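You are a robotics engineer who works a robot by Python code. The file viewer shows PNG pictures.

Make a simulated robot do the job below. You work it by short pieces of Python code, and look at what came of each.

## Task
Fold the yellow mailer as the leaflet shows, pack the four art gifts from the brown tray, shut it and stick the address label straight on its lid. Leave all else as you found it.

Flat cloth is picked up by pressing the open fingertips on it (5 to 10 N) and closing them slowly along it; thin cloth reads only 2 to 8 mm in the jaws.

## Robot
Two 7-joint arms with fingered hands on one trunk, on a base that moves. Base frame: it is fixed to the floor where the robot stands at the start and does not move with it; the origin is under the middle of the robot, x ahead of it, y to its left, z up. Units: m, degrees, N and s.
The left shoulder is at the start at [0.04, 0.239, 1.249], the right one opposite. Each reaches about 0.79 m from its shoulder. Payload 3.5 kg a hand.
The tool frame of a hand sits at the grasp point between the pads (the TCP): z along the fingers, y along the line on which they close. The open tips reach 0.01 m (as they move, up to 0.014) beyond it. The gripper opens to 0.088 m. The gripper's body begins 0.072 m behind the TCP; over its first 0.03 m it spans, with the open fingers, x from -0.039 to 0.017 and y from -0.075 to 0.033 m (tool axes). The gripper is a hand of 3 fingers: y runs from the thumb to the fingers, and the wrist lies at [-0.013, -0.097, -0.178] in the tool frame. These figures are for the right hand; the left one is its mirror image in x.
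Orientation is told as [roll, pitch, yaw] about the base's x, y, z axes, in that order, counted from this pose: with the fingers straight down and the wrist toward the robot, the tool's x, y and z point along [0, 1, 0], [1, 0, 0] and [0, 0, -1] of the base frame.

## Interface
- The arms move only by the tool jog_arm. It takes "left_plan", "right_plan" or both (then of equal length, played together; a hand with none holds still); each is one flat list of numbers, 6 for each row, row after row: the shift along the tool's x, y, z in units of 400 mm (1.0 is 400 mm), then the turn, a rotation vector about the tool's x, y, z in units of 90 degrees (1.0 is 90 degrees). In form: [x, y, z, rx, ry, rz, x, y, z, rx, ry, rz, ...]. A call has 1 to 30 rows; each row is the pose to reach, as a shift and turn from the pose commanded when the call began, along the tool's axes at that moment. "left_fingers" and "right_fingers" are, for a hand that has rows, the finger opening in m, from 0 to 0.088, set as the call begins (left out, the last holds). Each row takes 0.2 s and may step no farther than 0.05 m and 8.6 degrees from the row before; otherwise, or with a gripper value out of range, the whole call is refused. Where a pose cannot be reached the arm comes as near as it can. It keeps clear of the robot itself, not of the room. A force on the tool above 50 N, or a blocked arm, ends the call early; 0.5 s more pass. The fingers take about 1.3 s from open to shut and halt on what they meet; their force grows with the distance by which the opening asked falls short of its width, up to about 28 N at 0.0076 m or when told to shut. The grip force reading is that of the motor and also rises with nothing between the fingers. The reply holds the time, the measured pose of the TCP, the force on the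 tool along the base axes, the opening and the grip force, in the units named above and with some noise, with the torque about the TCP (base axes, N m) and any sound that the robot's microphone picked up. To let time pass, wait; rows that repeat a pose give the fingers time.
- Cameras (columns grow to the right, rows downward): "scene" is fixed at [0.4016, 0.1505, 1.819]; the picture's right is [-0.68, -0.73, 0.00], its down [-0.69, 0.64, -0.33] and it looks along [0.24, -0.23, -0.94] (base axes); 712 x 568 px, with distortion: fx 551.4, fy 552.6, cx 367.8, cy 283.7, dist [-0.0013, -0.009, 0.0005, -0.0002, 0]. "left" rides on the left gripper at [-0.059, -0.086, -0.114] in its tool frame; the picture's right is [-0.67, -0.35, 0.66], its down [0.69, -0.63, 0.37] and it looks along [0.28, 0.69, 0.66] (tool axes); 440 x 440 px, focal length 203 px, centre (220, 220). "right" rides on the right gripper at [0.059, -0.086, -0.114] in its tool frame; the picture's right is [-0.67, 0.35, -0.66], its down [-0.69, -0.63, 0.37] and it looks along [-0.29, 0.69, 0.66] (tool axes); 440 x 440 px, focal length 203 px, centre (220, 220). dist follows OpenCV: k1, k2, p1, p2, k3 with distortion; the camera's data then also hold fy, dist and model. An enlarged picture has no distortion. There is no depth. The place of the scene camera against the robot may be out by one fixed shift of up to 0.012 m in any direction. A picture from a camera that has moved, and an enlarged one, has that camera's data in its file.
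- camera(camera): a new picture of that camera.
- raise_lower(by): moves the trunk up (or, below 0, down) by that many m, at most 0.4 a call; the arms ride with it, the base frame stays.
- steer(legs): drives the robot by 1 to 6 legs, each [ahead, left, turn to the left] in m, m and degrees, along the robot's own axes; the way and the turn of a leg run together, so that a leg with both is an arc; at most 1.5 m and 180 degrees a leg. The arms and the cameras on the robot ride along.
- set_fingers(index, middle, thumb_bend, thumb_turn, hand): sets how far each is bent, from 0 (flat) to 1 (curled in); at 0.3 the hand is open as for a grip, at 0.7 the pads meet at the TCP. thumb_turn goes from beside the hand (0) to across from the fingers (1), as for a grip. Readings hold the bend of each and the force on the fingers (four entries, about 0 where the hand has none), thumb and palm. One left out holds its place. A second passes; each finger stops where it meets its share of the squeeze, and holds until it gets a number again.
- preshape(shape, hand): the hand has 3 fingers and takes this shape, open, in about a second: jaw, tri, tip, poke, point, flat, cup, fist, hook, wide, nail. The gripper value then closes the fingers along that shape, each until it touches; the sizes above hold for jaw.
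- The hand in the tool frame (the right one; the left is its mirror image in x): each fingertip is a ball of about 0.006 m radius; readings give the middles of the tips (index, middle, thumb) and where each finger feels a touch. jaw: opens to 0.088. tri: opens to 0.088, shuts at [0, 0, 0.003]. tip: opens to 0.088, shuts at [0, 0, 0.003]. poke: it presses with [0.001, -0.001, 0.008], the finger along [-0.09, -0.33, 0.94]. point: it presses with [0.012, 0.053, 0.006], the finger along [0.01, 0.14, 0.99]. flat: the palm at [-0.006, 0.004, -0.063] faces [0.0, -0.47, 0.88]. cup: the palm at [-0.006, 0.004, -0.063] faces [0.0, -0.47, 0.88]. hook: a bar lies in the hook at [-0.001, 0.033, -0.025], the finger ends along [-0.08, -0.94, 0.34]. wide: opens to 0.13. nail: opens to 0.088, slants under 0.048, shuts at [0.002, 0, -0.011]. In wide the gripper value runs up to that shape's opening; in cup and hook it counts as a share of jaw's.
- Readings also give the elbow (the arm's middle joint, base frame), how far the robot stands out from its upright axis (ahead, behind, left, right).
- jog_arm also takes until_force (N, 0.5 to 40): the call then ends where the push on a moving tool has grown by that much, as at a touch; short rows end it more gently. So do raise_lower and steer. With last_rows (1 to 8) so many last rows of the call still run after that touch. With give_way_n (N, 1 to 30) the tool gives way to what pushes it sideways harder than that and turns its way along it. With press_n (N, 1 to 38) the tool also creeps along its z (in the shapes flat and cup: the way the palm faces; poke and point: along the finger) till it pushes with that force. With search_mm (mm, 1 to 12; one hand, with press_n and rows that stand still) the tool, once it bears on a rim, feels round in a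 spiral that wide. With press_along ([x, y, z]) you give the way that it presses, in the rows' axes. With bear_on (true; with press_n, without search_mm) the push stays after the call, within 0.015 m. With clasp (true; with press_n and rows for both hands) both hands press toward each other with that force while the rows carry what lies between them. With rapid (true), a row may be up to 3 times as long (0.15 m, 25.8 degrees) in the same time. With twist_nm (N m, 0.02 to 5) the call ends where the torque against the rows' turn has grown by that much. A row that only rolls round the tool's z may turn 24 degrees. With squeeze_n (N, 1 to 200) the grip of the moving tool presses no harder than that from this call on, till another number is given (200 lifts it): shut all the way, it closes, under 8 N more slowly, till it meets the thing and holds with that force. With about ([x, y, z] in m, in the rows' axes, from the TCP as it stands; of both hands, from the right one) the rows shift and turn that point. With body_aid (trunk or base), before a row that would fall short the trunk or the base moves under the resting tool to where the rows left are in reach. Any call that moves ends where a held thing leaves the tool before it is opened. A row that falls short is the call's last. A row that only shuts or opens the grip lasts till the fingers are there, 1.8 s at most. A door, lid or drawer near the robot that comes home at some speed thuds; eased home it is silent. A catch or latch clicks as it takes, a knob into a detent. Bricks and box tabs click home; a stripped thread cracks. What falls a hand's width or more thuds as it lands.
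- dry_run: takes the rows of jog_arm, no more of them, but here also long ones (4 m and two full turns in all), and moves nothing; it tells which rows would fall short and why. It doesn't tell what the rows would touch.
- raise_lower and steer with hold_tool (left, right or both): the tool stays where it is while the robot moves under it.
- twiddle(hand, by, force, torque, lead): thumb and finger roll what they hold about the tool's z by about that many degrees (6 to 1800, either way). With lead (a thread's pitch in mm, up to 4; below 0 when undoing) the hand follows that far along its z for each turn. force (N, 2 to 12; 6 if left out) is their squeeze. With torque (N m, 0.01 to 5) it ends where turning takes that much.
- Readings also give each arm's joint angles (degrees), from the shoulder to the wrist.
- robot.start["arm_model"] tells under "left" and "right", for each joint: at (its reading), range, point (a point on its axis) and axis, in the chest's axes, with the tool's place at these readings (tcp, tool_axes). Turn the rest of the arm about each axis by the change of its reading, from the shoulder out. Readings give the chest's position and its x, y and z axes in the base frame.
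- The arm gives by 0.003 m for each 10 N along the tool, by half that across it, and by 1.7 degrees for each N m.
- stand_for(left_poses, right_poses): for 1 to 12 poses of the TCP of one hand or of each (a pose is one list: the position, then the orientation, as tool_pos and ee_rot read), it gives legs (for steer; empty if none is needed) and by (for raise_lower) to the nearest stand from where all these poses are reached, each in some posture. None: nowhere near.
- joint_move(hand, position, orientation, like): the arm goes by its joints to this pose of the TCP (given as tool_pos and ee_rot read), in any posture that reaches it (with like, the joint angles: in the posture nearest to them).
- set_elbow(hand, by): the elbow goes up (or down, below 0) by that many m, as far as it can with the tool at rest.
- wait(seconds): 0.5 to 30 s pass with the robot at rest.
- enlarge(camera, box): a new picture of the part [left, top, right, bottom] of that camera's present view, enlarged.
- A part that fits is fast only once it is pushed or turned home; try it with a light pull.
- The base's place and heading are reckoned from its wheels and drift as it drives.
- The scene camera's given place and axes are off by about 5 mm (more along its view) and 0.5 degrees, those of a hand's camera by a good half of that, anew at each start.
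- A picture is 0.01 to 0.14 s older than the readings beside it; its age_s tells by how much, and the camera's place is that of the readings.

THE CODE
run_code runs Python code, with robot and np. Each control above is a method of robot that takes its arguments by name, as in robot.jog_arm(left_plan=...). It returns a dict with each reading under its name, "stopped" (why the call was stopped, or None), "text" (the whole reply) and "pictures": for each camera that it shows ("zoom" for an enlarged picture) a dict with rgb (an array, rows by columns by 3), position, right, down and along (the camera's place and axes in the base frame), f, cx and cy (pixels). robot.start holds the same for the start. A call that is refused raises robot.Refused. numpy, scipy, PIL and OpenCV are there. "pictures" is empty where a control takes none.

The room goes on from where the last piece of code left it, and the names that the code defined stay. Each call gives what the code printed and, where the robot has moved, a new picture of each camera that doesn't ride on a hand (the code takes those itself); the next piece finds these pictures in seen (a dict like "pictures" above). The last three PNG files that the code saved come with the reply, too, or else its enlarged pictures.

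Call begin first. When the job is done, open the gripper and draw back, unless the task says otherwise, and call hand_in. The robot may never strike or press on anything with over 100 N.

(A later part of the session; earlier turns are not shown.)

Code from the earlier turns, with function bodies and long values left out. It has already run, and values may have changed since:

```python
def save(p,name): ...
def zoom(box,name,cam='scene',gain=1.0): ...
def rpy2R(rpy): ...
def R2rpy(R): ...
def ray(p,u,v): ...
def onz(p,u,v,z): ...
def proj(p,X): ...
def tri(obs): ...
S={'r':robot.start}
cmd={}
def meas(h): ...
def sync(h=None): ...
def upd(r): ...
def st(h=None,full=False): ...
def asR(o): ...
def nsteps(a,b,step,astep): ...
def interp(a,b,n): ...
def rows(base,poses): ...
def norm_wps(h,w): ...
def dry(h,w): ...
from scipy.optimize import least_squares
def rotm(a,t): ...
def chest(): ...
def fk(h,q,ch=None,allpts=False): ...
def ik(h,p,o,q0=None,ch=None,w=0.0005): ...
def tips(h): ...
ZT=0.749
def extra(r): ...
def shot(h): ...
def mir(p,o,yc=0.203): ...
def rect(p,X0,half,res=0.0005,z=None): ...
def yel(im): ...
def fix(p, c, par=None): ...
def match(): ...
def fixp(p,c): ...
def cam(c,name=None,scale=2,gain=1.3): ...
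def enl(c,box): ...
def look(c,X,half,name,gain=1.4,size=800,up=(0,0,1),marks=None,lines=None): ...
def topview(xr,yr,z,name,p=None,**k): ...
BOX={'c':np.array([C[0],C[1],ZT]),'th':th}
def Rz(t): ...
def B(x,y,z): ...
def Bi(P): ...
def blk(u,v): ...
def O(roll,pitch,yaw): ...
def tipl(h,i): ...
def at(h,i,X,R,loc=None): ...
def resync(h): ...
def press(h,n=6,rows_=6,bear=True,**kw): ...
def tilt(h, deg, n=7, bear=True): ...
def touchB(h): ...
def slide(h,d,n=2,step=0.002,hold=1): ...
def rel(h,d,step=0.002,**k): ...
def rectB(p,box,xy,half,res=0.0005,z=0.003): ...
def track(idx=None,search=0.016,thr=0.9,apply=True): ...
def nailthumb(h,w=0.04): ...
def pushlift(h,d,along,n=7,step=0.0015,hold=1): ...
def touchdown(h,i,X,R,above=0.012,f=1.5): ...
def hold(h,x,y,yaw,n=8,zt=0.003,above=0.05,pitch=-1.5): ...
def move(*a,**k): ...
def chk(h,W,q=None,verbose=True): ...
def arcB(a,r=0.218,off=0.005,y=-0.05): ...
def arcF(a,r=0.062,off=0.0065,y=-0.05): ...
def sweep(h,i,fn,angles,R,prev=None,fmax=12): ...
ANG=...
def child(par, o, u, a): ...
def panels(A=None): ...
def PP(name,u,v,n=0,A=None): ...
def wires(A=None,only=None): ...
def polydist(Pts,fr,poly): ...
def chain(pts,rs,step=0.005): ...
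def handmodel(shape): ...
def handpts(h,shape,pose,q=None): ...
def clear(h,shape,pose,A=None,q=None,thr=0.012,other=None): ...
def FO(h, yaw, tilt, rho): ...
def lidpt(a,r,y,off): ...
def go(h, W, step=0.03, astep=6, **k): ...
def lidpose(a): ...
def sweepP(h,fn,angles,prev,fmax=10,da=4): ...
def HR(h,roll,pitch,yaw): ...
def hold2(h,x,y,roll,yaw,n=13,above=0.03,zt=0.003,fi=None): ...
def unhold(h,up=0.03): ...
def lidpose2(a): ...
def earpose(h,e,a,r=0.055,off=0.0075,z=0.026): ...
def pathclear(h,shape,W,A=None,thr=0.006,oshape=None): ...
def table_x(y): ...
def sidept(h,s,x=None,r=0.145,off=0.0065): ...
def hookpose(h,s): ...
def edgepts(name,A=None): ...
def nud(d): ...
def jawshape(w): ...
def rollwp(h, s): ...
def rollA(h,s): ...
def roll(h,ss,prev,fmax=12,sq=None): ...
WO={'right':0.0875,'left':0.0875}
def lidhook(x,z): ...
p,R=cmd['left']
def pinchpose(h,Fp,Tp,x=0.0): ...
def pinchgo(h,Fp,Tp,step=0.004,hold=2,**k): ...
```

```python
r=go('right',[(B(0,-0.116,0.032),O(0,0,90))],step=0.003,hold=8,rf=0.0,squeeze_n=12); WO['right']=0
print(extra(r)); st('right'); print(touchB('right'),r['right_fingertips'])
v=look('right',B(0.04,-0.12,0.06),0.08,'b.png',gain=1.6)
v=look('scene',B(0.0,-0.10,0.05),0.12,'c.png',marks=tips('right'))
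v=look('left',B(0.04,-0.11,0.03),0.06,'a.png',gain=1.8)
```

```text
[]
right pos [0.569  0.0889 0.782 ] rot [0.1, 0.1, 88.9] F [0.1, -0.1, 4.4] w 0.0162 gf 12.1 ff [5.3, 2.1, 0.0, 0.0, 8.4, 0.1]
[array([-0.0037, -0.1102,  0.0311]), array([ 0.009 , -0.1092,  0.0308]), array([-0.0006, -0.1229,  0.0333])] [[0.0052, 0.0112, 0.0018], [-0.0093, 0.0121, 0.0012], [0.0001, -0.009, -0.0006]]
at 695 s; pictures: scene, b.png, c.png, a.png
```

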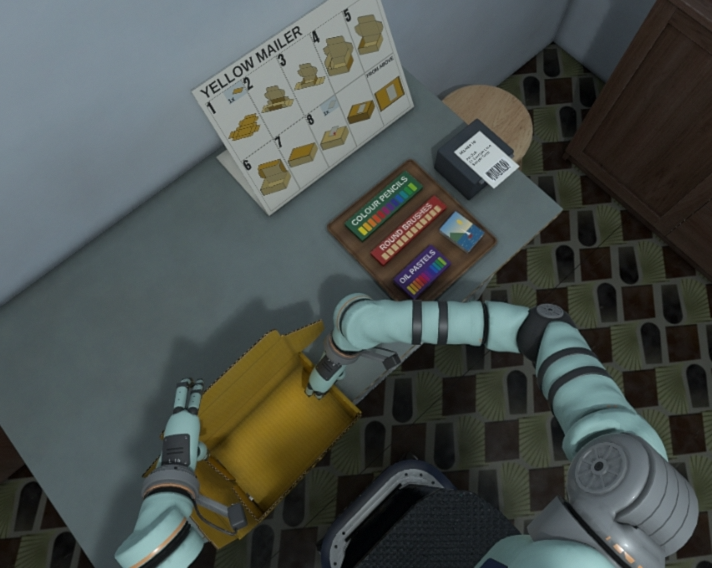

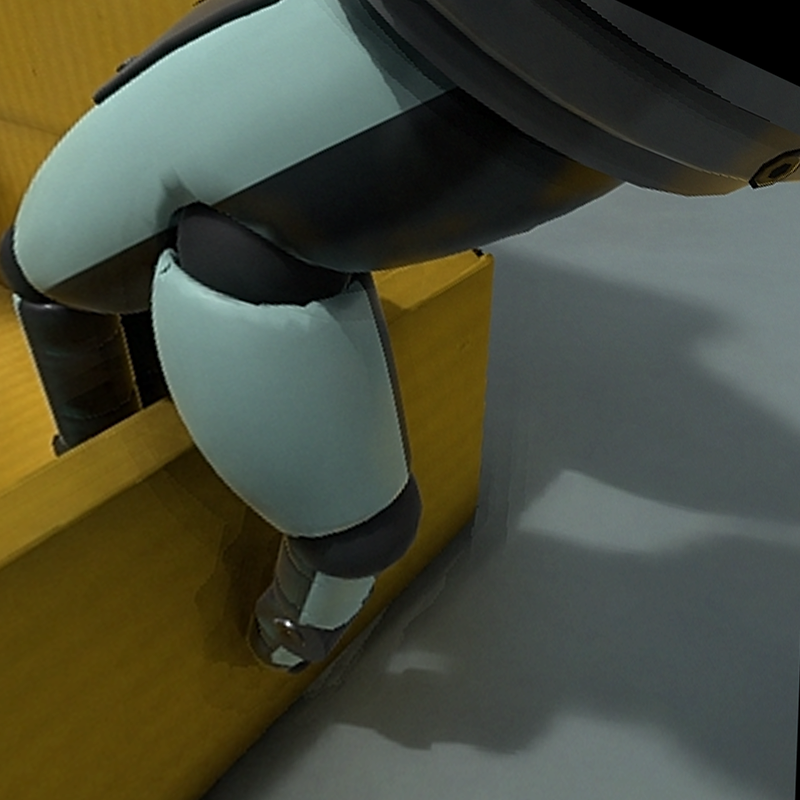

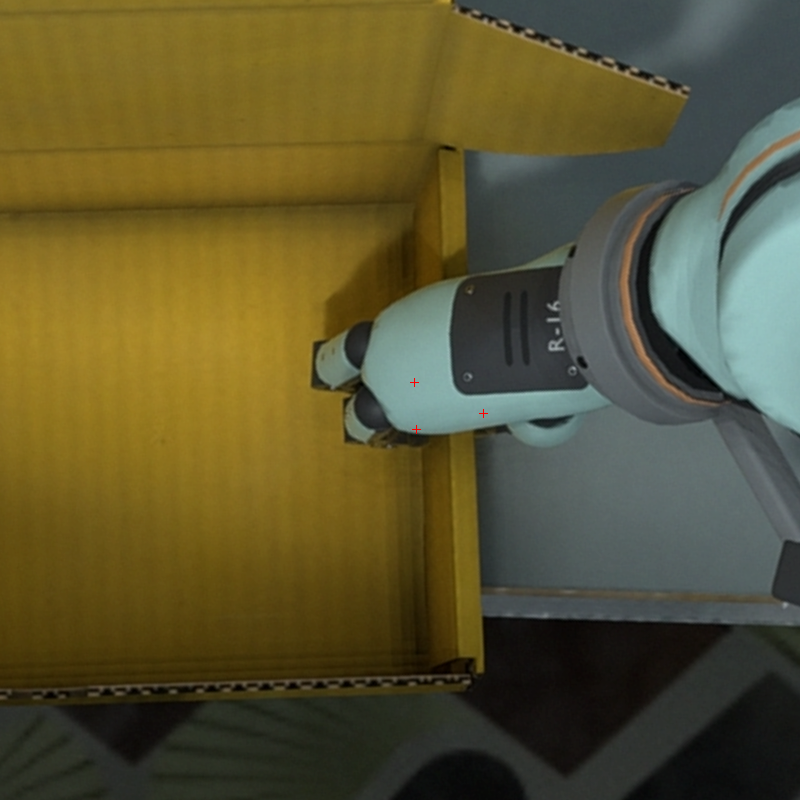

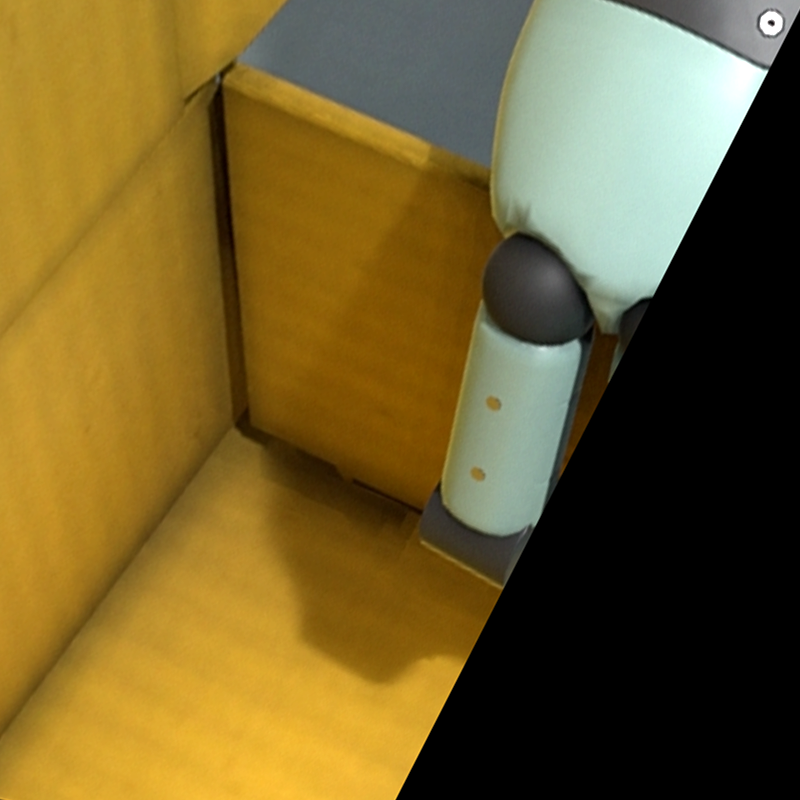

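```python
r=move(right=(cmd['right'][0]+[0,0,0.001],None),hold=6,rf=0.0,squeeze_n=22)
print(touchB('right'),r['right_fingertips'],r['text'][-300:])
v=look('scene',B(0.0,-0.10,0.05),0.12,'c.png',marks=tips('right'))
v=look('left',B(0.04,-0.11,0.03),0.06,'a.png',gain=1.8)
```

```text
right pos [0.5691 0.0905 0.7813] rot [0.1, 0.2, 88.9] F [0.0, -0.4, 1.2] w 0.0096 gf 22.0 ff [12.3, 6.5, 0.0, 0.0, 19.2, 0.0]
[array([-0.0064, -0.1104,  0.03  ]), array([ 0.0087, -0.1098,  0.0296]), array([ 0.0004, -0.1193,  0.0312])] [[0.006, 0.0084, 0.0018], [-0.0087, 0.0098, 0.0024], [-0.0006, -0.0068, 0.0007]] rn about the tool's z of: [130.0, -210.0]
trunk travel left (down, up): [-0.274, 0.18]
robot x, y, heading: [0.1457, 0.2018, -0.2]
stands out: [0.528, 0.263, 0.479, 0.468]
chest position: [0.1495, 0.1993, 1.1982]
chest axes: [[0.996, -0.0029, -0.0897], [0.003, 1.0, 0.0001], [0.0897, -0.0003, 0.996]]
at 699 s; pictures: scene, c.png, a.png
```

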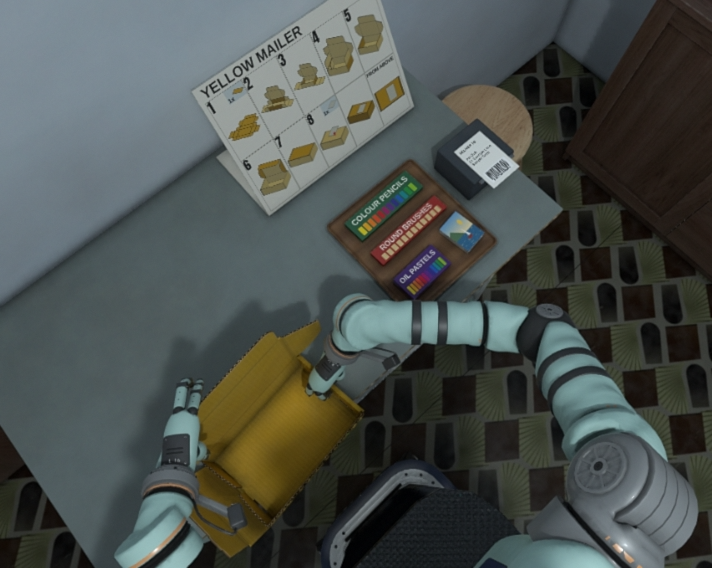

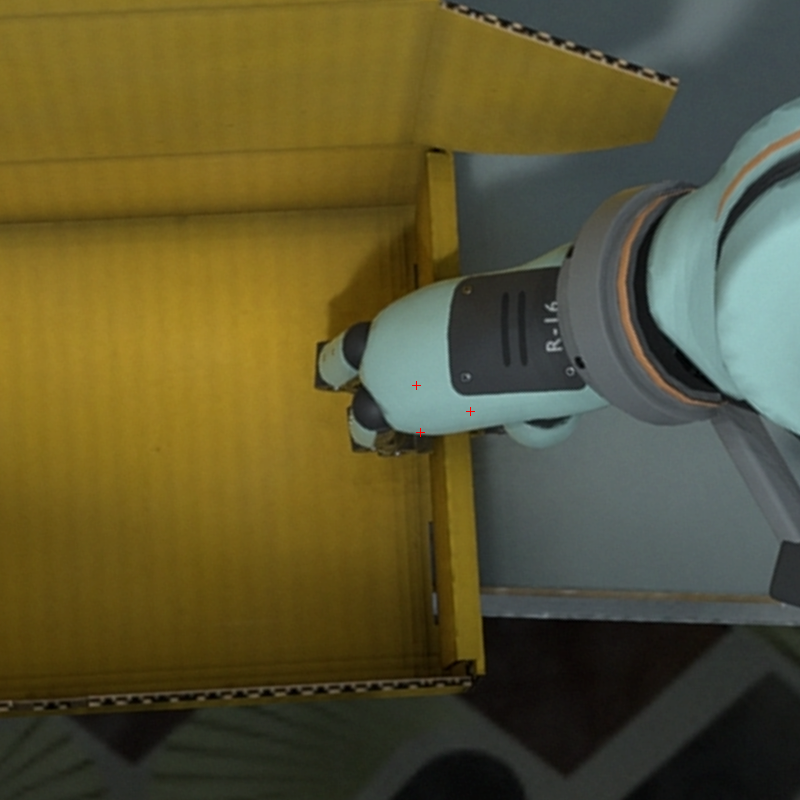

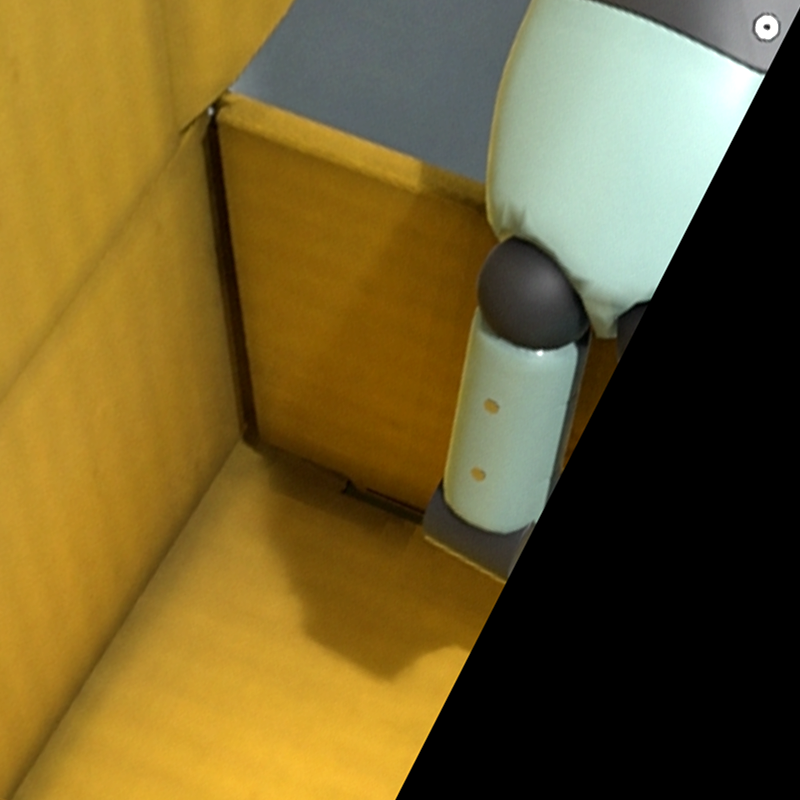

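```python
print([k for k in r.keys()])
r=move(right=(None,None),hold=4,rf=0.026); WO['right']=0.026
print(touchB('right'),r['right_fingertips'])
v=look('scene',B(0.0,-0.10,0.05),0.12,'c.png',marks=tips('right'))
v=look('left',B(0.04,-0.11,0.03),0.06,'a.png',gain=1.8)
```

```text
['stopped', 'text', 'time', 'left_tool_pos', 'left_ee_rot', 'left_force', 'left_mean force', 'left_torque', 'left_gripper_width', 'left_gripper_force', 'left_shape', 'left_bend', 'left_finger forces', 'left_fingertips', 'left_joint angles', 'left_elbow', 'right_tool_pos', 'right_ee_rot', 'right_force', 'right_mean force', 'right_torque', 'right_gripper_width', 'right_gripper_force', 'right_shape', 'right_bend', 'right_finger forces', 'right_fingertips', 'right_touch', 'right_joint angles', 'right_elbow', "right joints allow a turn about the tool's z of", 'trunk travel left (down, up)', 'robot x, y, heading', 'stands out', 'chest position', 'chest axes', 'pictures']
right pos [0.5694 0.0901 0.7815] rot [0.1, 0.2, 88.9] F [1.0, 0.6, 0.1] w 0.0276 gf 0.2 ff [0.1, 0.6, 0.0, 0.0, 0.1, 0.0]
[None, array([ 0.0098, -0.1002,  0.0269]), None] [[0.0049, 0.0187, 0.0025], [-0.0098, 0.0211, 0.003], [0.0002, -0.0197, 0.003]]
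at 705 s; pictures: scene, c.png, a.png
```

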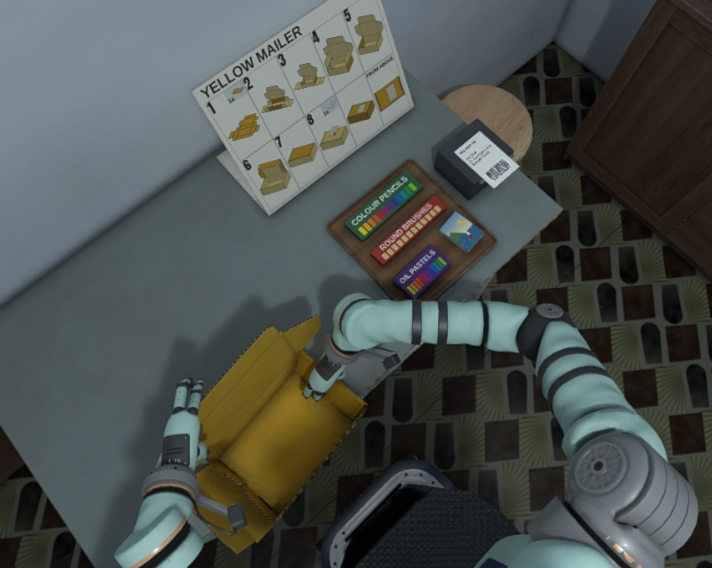

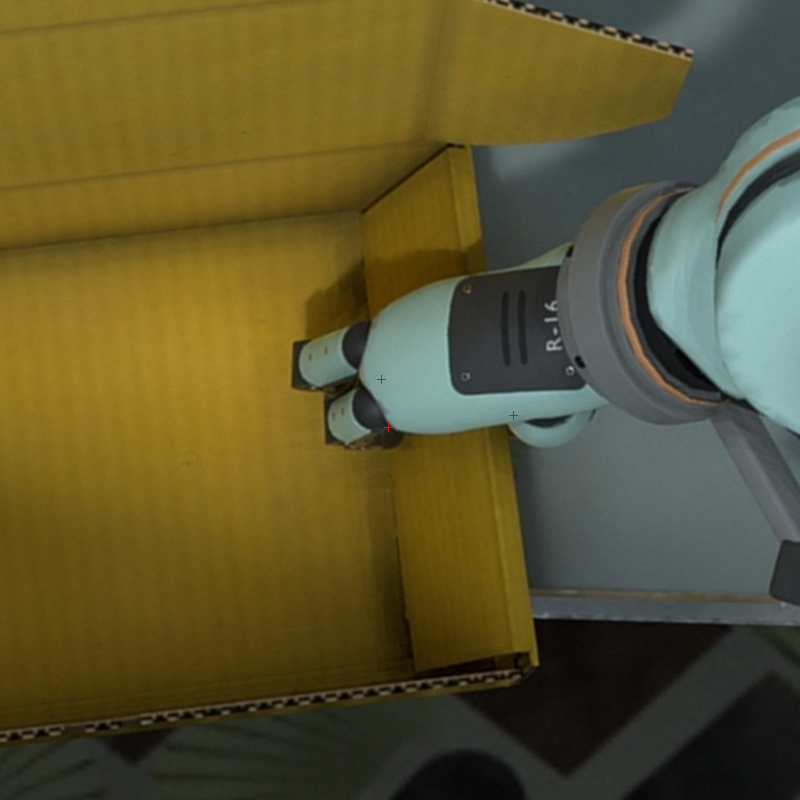

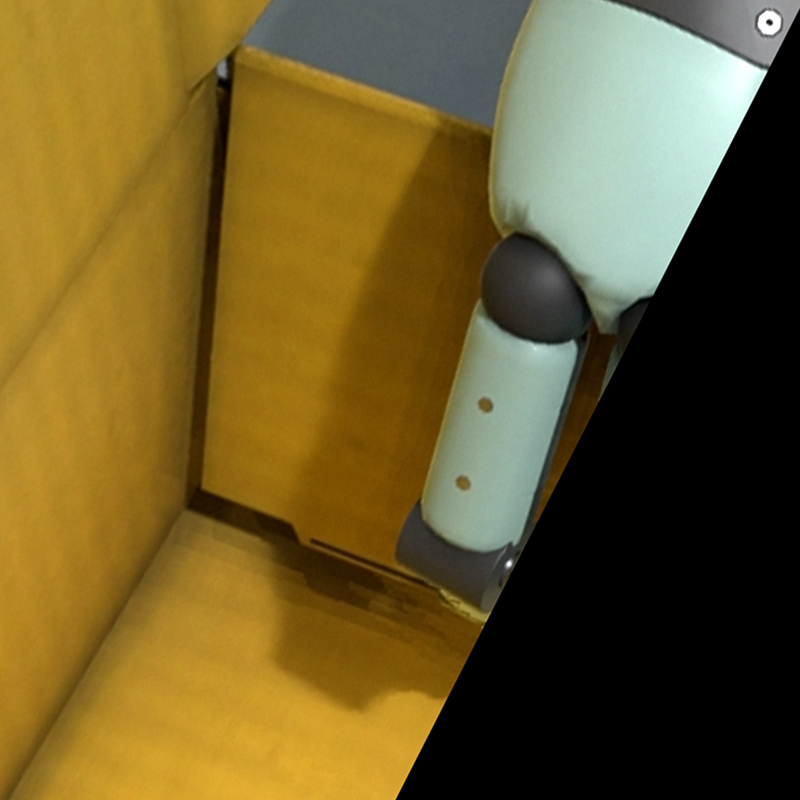

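```python
ANG.update(sideR=86,sp1R=60,sp2R=100,front=88)
vb=look('scene',B(0.0,0.0,0.04),0.2,'a.png',size=1100,gain=1.7)
```

```text
at 707 s; pictures: a.png
```

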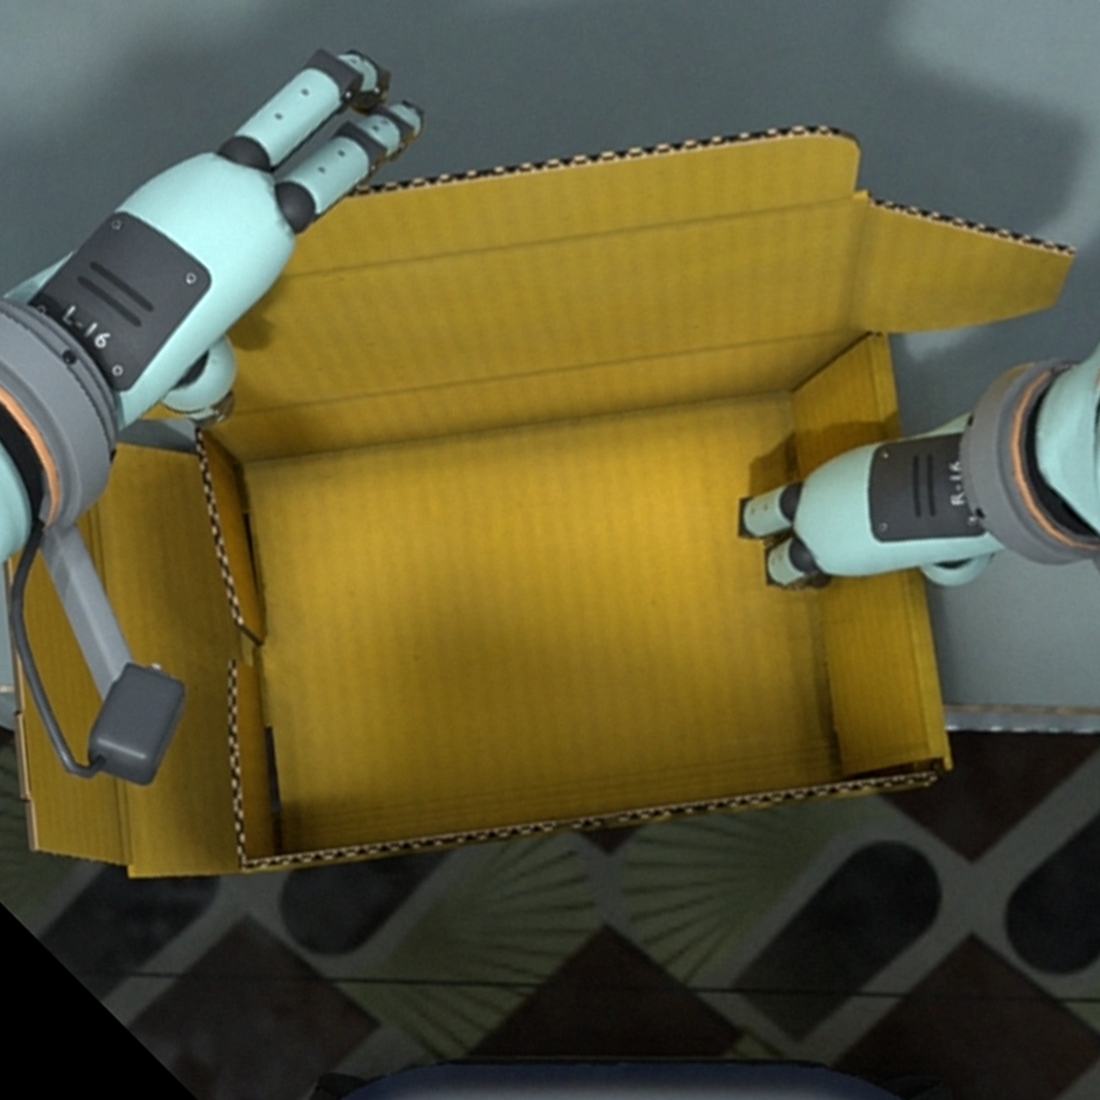

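```python
def fitbox(v,pts,apply=True):
    # pts: (box point, u, v)
    A=np.array([p[0] for p in pts],float); Q=np.array([onz(v,p[1],p[2],ZT+p[0][2]) for p in pts])
    f=lambda x:((A[:,:2]@Rz(x[2])[:2,:2].T+x[:2])-Q[:,:2]).ravel()
    s=least_squares(f,[BOX['c'][0],BOX['c'][1],BOX['th']]); print('fit',s.x[:2],np.degrees(s.x[2]),f(s.x))
    if apply: BOX['c']=np.array([s.x[0],s.x[1],ZT]); BOX['th']=s.x[2]
fitbox(vb,[((0.0775,0.121,0.004),243,465),((-0.080,0.121,0.078),243,864),((-0.080,-0.121,0.078),937,776),((0.080,0.121,0.078),197,428)])
print([Bi(t) for t in tips('right')],Bi(meas('right')[0]))
sync('right')
r=go('right',[(B(0.0,-0.115,0.030),O(0,0,90))],step=0.003,astep=2,hold=2); st('right')
r=go('right',[(B(0.0,-0.1205,0.027),O(0,0,90))],step=0.003,hold=8,rf=0.0,squeeze_n=22); WO['right']=0
print(extra(r)); st('right'); print(touchB('right'),r['right_fingertips'])
p,R=cmd['left']; go('left',[(p+[0.012,0,0.0],R),(p+[0.012,0,0.06],R),(p+[-0.06,0.12,0.08],R)])
v=look('scene',B(0.0,0.0,0.04),0.2,'a.png',size=1100,gain=1.7,lines=wires(only=['base','front','back']))
```

```text
fit [0.5491 0.199 ] 7.004980561317838 [-0.0002  0.0037 -0.0015 -0.0011 -0.0015 -0.0019  0.0032 -0.0007]
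[array([ 0.0046, -0.0914,  0.0299]), array([ 0.0195, -0.0911,  0.0294]), array([ 0.0038, -0.13  ,  0.0296])] [ 0.0068 -0.1106  0.0325]
right pos [0.5631 0.0836 0.7775] rot [-0.1, -0.4, 97.0] F [0.0, 1.1, 0.6] w 0.0234 gf 1.0 ff [0.8, 0.0, 0.0, 0.0, 0.1, 0.0]
[]
right pos [0.5635 0.0784 0.7765] rot [-0.1, -0.4, 97.0] F [0.6, -0.9, -0.5] w 0.0122 gf 22.6 ff [12.5, 4.2, 0.1, 0.0, 16.4, 0.0]
[array([-0.0044, -0.1146,  0.0252]), array([ 0.0086, -0.1147,  0.0264]), array([-0.0004, -0.1246,  0.0274])] [[0.0034, 0.0088, 0.0016], [-0.0088, 0.0105, 0.0002], [-0.0003, -0.0064, 0.0003]]
at 715 s; pictures: scene, a.png
```

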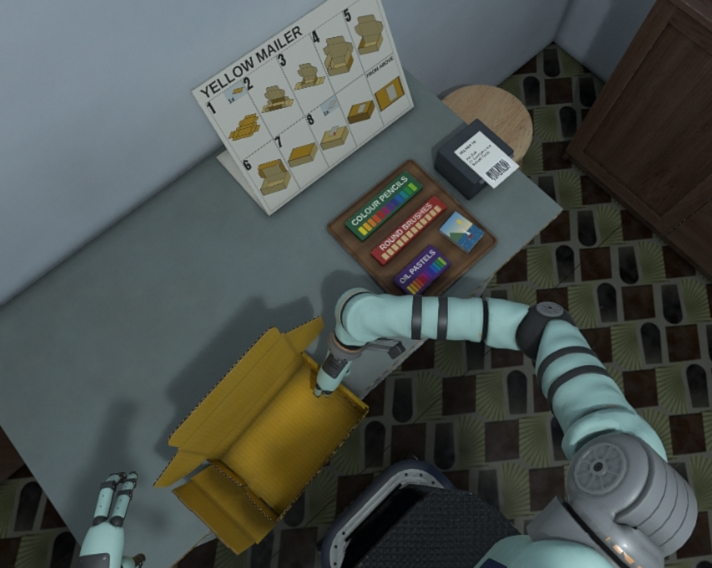

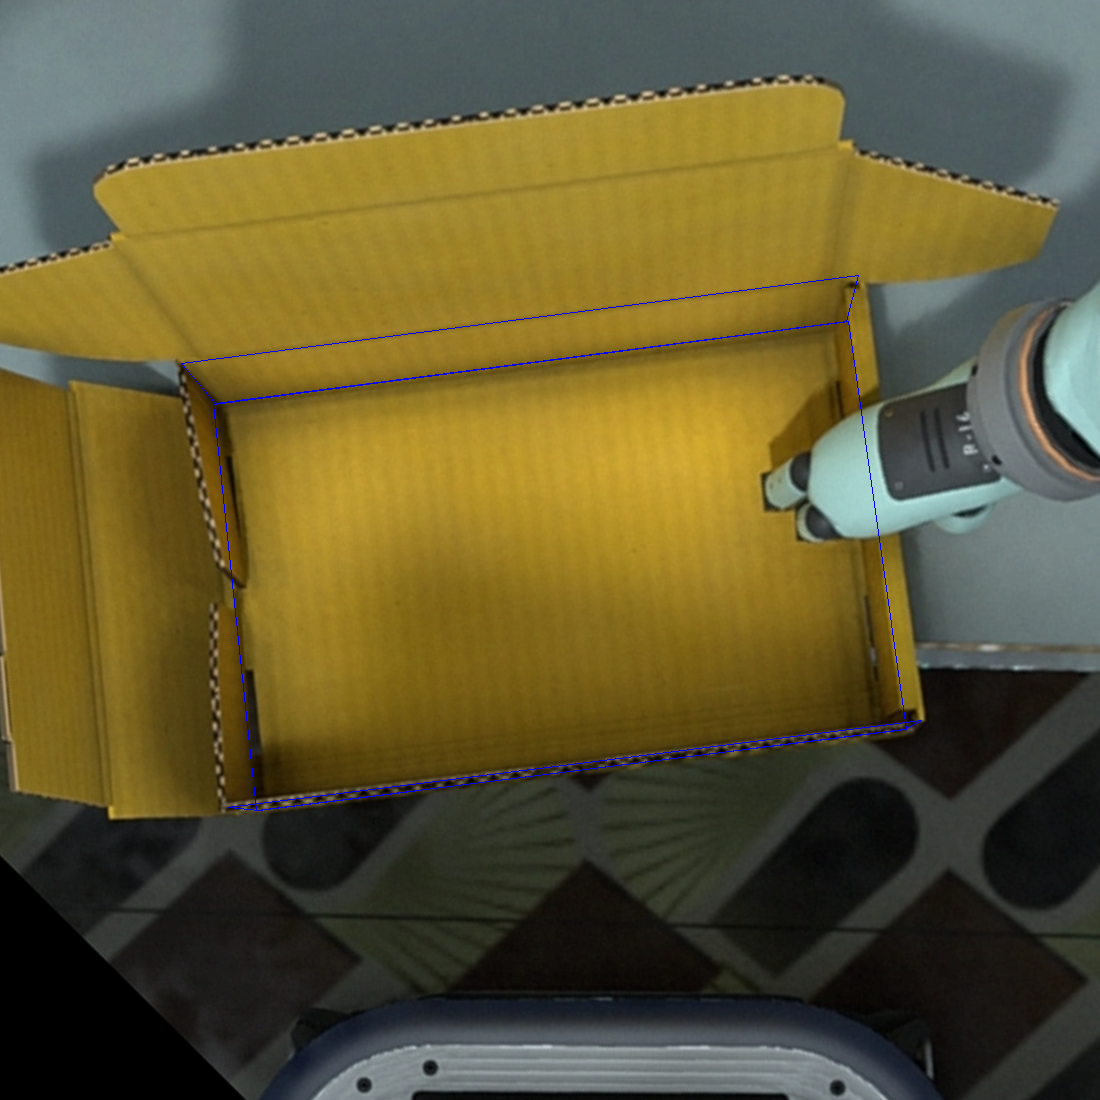

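```python
p,R=cmd['right']
R1=Rz(np.radians(-9))@R
go('right',[(p+[0.005,0,0],R1),(p+[0.05,0.004,0],R1)],step=0.004,astep=1.0,hold=2); st('right'); print(S['r']['right_torque'])
BOX['th']=np.radians(-1.0); BOX['c']=np.r_[(meas('right')[0]+Rz(BOX['th'])@[0,0.1205,0])[:2],ZT]
vb=look('scene',B(0.0,0.0,0.04),0.2,'a.png',size=1100,gain=1.7,lines=wires(only=['base','front','back']))
```

```text
right pos [0.6129 0.0829 0.7768] rot [0.0, 0.2, 88.0] F [-0.6, -0.4, 1.7] w 0.0105 gf 21.6 ff [12.9, 5.0, 0.0, 0.1, 17.6, 0.1]
[0.02, 0.0, 0.05]
at 721 s; pictures: scene, a.png
```

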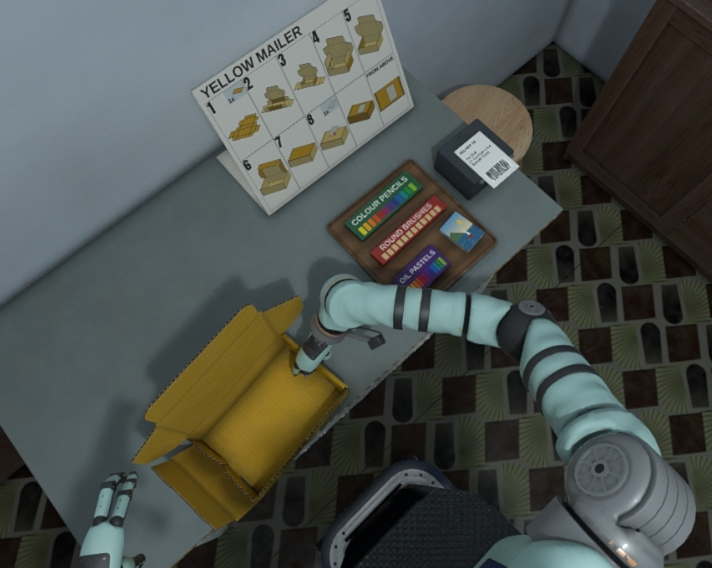

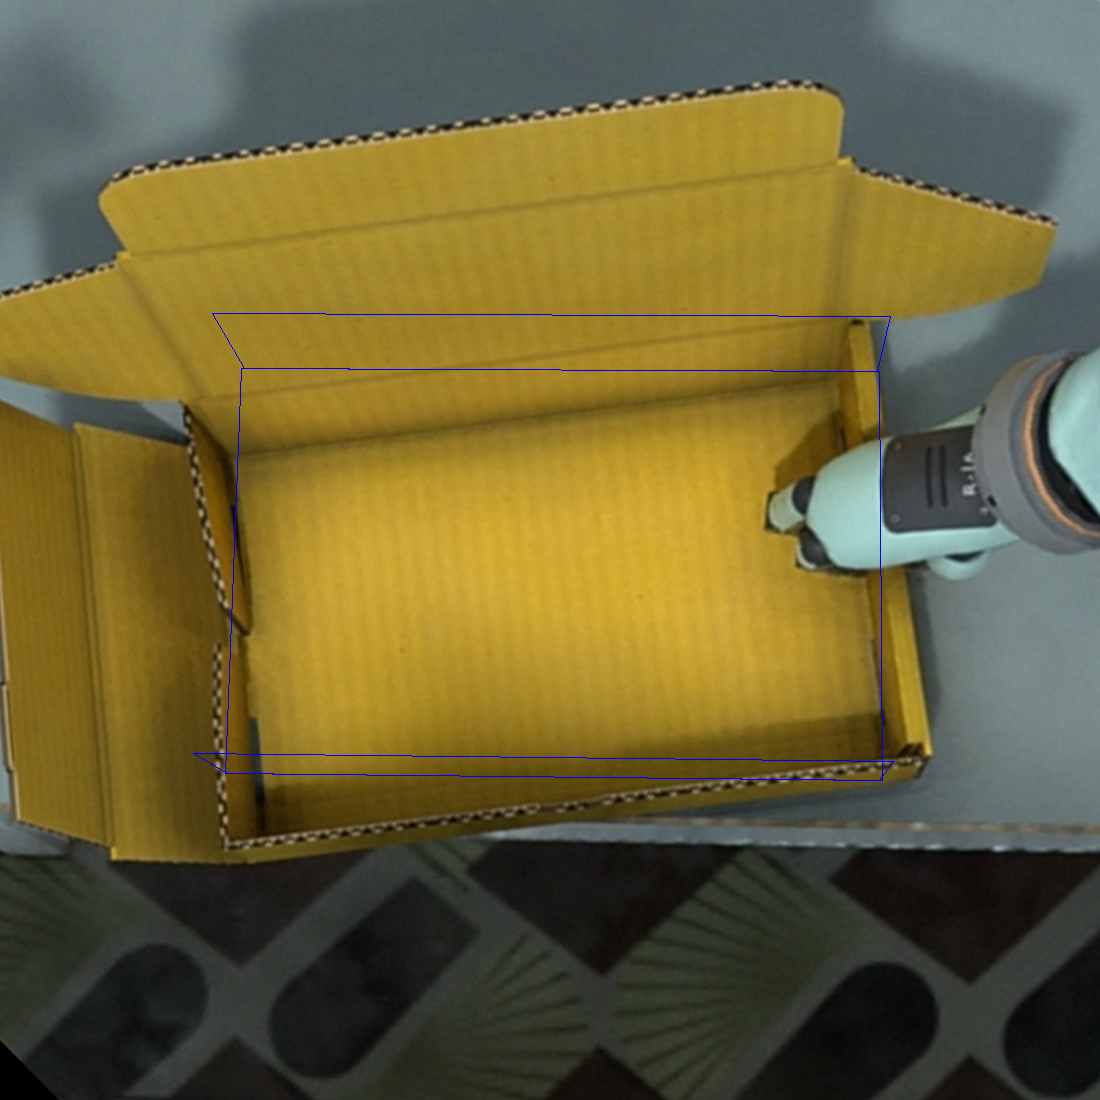

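```python
fitbox(vb,[((0.0775,0.121,0.004),238,455),((-0.080,0.121,0.078),226,847),((-0.080,-0.121,0.078),922,762),((0.080,0.121,0.078),185,402)])
p,R=meas('right'); print(Bi(p)); sync('right')
go('right',[(p,O(0,0,90))],astep=1.5,hold=2); st('right')
for i in range(4):
    r=move(right=(cmd['right'][0]+[0,0,-0.003],None),step=0.0015,hold=2,quiet=True)
    print(Bi(meas('right')[0]),r['right_force'],r['right_finger forces'],r['right_gripper_width'],touchB('right'),extra(r))
    if r['right_force'][2]>22 or extra(r): break
v=look('scene',B(0.0,-0.10,0.05),0.12,'c.png',marks=tips('right'))
v=look('right',B(0.0,-0.12,0.06),0.08,'b.png',gain=1.6)
```

```text
fit [0.5967 0.2007] 6.152782301363121 [ 0.0003  0.0051  0.0004 -0.001  -0.0016 -0.002   0.0009 -0.0021]
[ 0.0035 -0.1188  0.0278]
right pos [0.6132 0.0829 0.777 ] rot [-0.1, 0.0, 96.2] F [0.2, 0.7, 0.5] w 0.0101 gf 21.9 ff [13.5, 3.0, 0.0, 0.0, 16.1, 0.0]
[ 0.0039 -0.1188  0.0274] [-1.8, -1.1, 5.9] [14.6, 3.5, 0.0, 0.1, 17.8, 0.0] 0.0104 [array([ 0.003 , -0.1128,  0.0255]), array([ 0.0128, -0.1128,  0.0265]), array([ 0.0049, -0.1233,  0.0269])] []
[ 0.0049 -0.1198  0.0271] [-1.8, -1.7, 10.3] [15.2, 3.4, 0.0, 0.0, 19.2, 0.0] 0.0109 [array([ 0.0042, -0.1146,  0.0255]), array([ 0.0139, -0.1136,  0.0256]), array([ 0.0052, -0.124 ,  0.0257])] []
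[ 0.0061 -0.1199  0.0252] [3.2, -3.7, 16.7] [14.9, 4.1, 0.0, 0.0, 22.2, 0.0] 0.011 [array([-0.    , -0.1144,  0.0228]), array([ 0.0154, -0.1146,  0.0241]), array([ 0.0052, -0.1235,  0.0238])] []
[ 0.0061 -0.1199  0.0248] [4.8, -4.3, 21.9] [14.8, 4.0, 0.0, 0.0, 23.5, 0.0] 0.0109 [array([ 0.0002, -0.1147,  0.0231]), array([ 0.0148, -0.115 ,  0.0246]), array([ 0.005 , -0.1246,  0.0239])] []
at 730 s; pictures: scene, c.png, b.png
```

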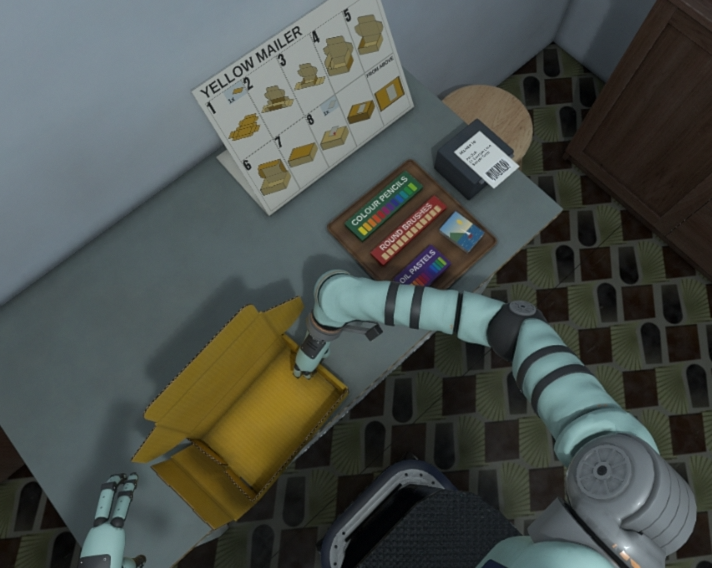

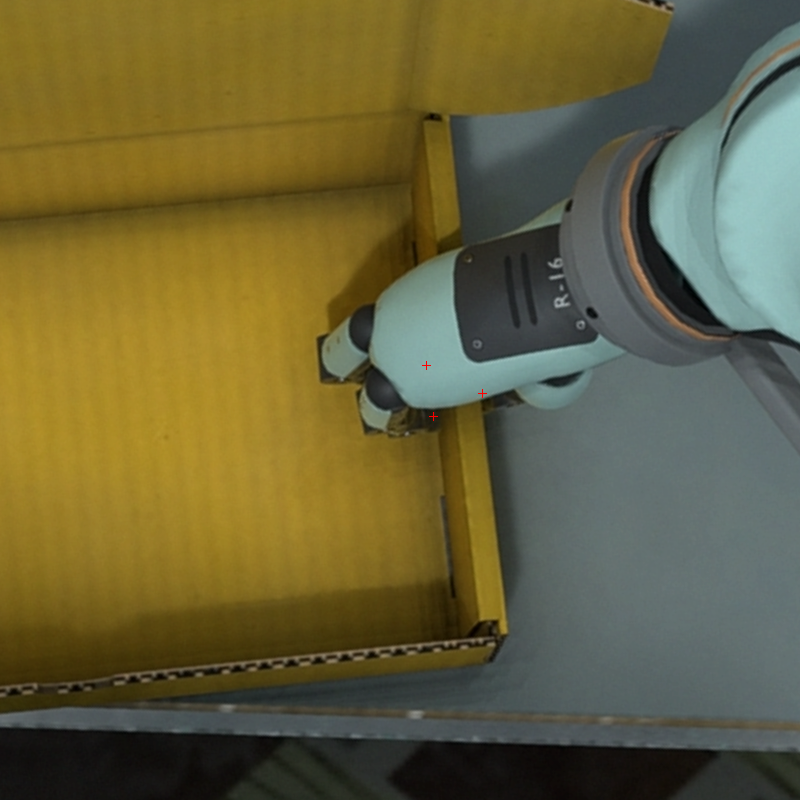

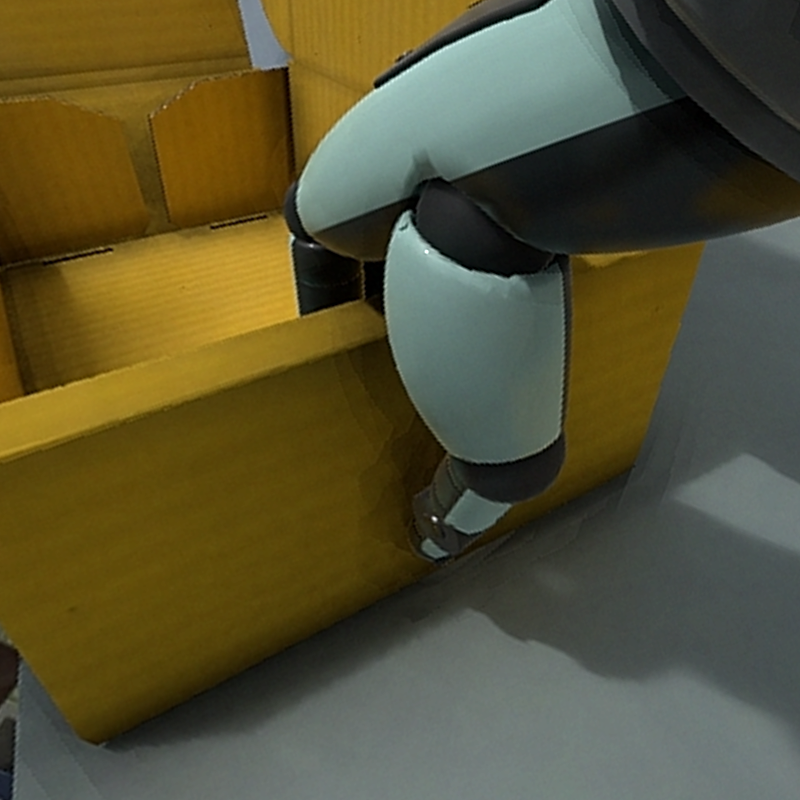

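```python
r=move(right=(cmd['right'][0]+[0,0,0.007],None),step=0.002,hold=2)
ANG.update(sideR=90,sp1R=80,sp2R=100)
upd(robot.preshape(shape='poke',hand='left')); sync('left')
W=[(B(-0.06,0.2,0.28),O(0,0,-70)),(B(-0.02,0.02,0.16),O(0,0,-85)),(B(-0.015,-0.02,0.07),O(0,0,-88))]
print(pathclear('left','poke',W,thr=0.012,oshape=jawshape(0.01))); go('left',W)
v=look('left',B(-0.04,-0.116,0.01),0.035,'a.png',gain=2.0)
v=look('left',B(-0.03,-0.116,0.045),0.08,'b.png',gain=1.7)
```

```text
right pos [0.6156 0.0825 0.7757] rot [-0.2, -0.2, 96.0] F [2.9, -1.5, 8.3] w 0.0106 gf 22.3 ff [14.0, 3.7, 0.2, 0.0, 19.8, 0.0]
{}
at 739 s; pictures: scene, a.png, b.png
```

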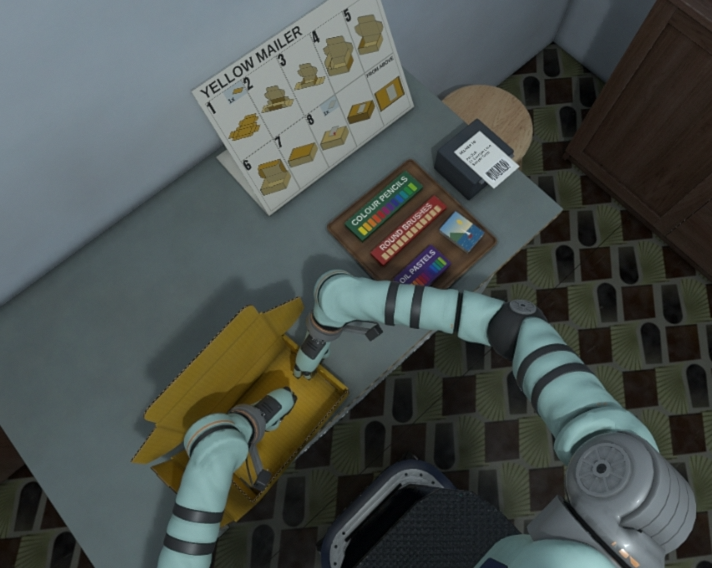

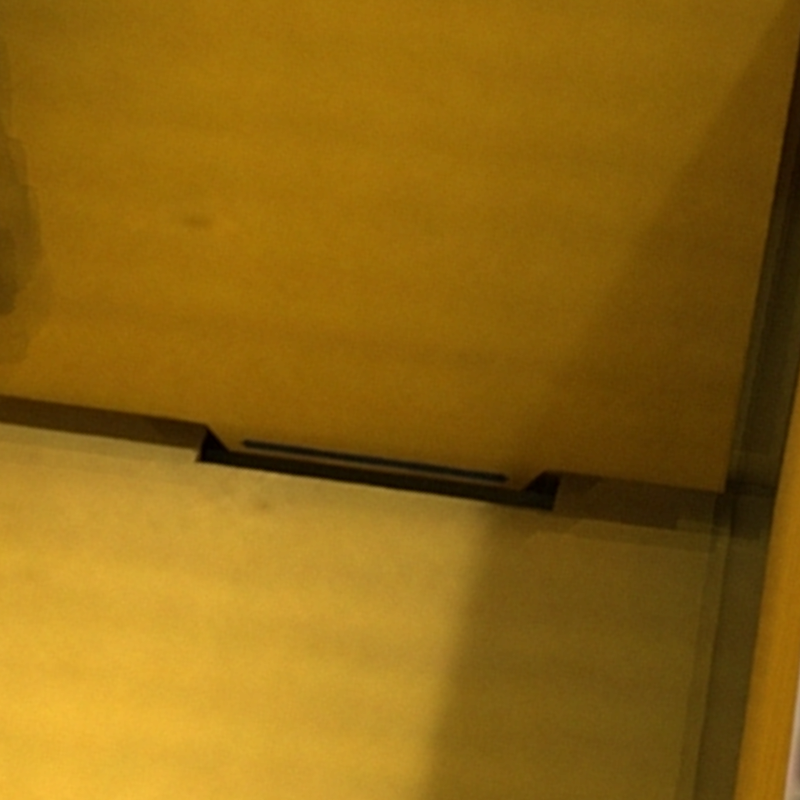

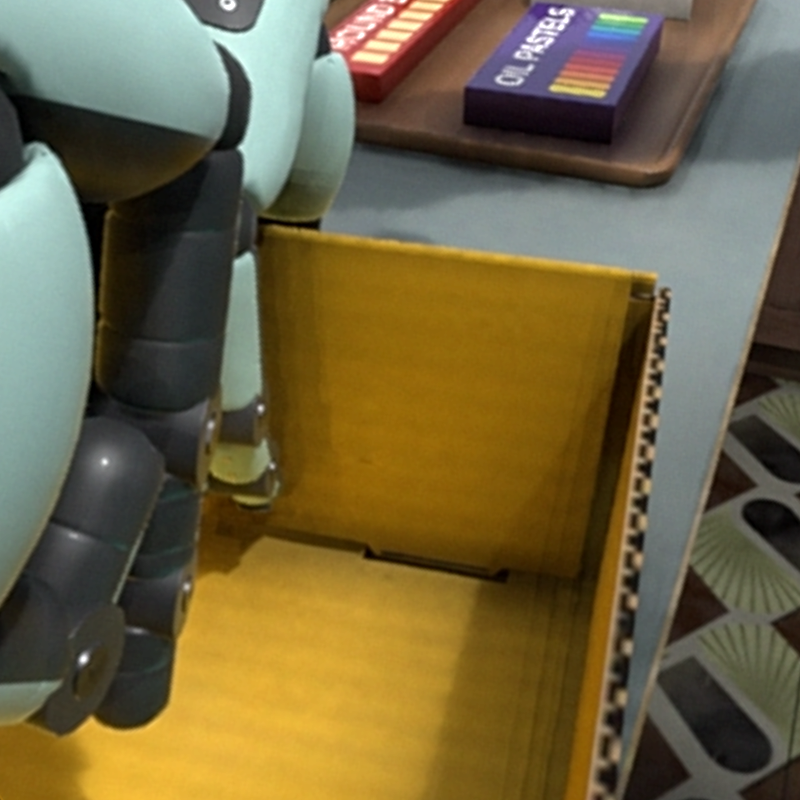

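```python
r=move(right=(cmd['right'][0]+[0,0,0.003],None),step=0.002,hold=2); print(touchB('right'))
Rp=O(0,-10,-80)
oth=handpts('right',jawshape(0.01),meas('right'),q=S['r']['right_joint angles'])
for x in(-0.035,-0.045,-0.055):
    P=at('left',0,B(x,-0.117,0.088),Rp); q,e,ea=ik('left',*P); print(x,np.round(q),e,clear('left','poke',P,q=q,other=oth))
P=at('left',0,B(-0.045,-0.117,0.10),Rp)
W=[(B(-0.03,-0.04,0.11),Rp),P]; print(pathclear('left','poke',W,oshape=jawshape(0.01))); go('left',W,step=0.015); sync('left')
go('left',[at('left',0,B(-0.045,-0.117,0.094),Rp)],step=0.004); print(Bi(tips('left')[0]))
v=look('left',B(-0.045,-0.119,0.082),0.03,'a.png',gain=1.7,marks=[B(-0.045,-0.1145,0.083),B(-0.045,-0.124,0.08),tips('left')[0]])
v=look('right',B(-0.045,-0.119,0.082),0.03,'b.png',gain=1.7,marks=[B(-0.045,-0.1145,0.083),B(-0.045,-0.124,0.08),tips('left')[0]])
```

```text
right pos [0.6144 0.0839 0.7744] rot [-0.1, -0.2, 96.1] F [1.2, 0.3, 3.1] w 0.0105 gf 21.6 ff [13.5, 4.2, 0.0, 0.1, 17.8, 0.0]
[array([-0.0005, -0.1116,  0.0232]), array([ 0.014 , -0.1119,  0.0246]), array([ 0.0041, -0.1213,  0.0249])]
-0.035 [ 49.  16. -57.  87.  66. -57.   6.] 2.434520040287548e-07 [(1, 'index', 'inR'), (1, 'index', 'spR'), (3, 'middle', 'o_palm'), (3, 'middle', 'o_thumb'), (5, 'index', 'sideR'), (7, 'index', 'efR'), (18, 'index', 'o_palm'), (20, 'middle', 'o_wrist'), (22, 'index', 'o_thumb')]
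-0.045 [ 48.  16. -57.  89.  65. -57.   8.] 9.939216439671996e-07 [(1, 'index', 'inR'), (1, 'index', 'spR'), (5, 'index', 'sideR'), (7, 'index', 'efR'), (12, 'middle', 'o_thumb'), (13, 'middle', 'o_palm')]
-0.055 [ 47.  16. -58.  91.  63. -58.  10.] 1.0338447836612196e-06 [(1, 'index', 'inR'), (1, 'index', 'spR'), (5, 'index', 'sideR'), (6, 'index', 'efR'), (22, 'middle', 'o_thumb')]
{(1, 'middle', 'o_palm'): 15}
[-0.0452 -0.1166  0.0934]
at 743 s; pictures: scene, a.png, b.png
```

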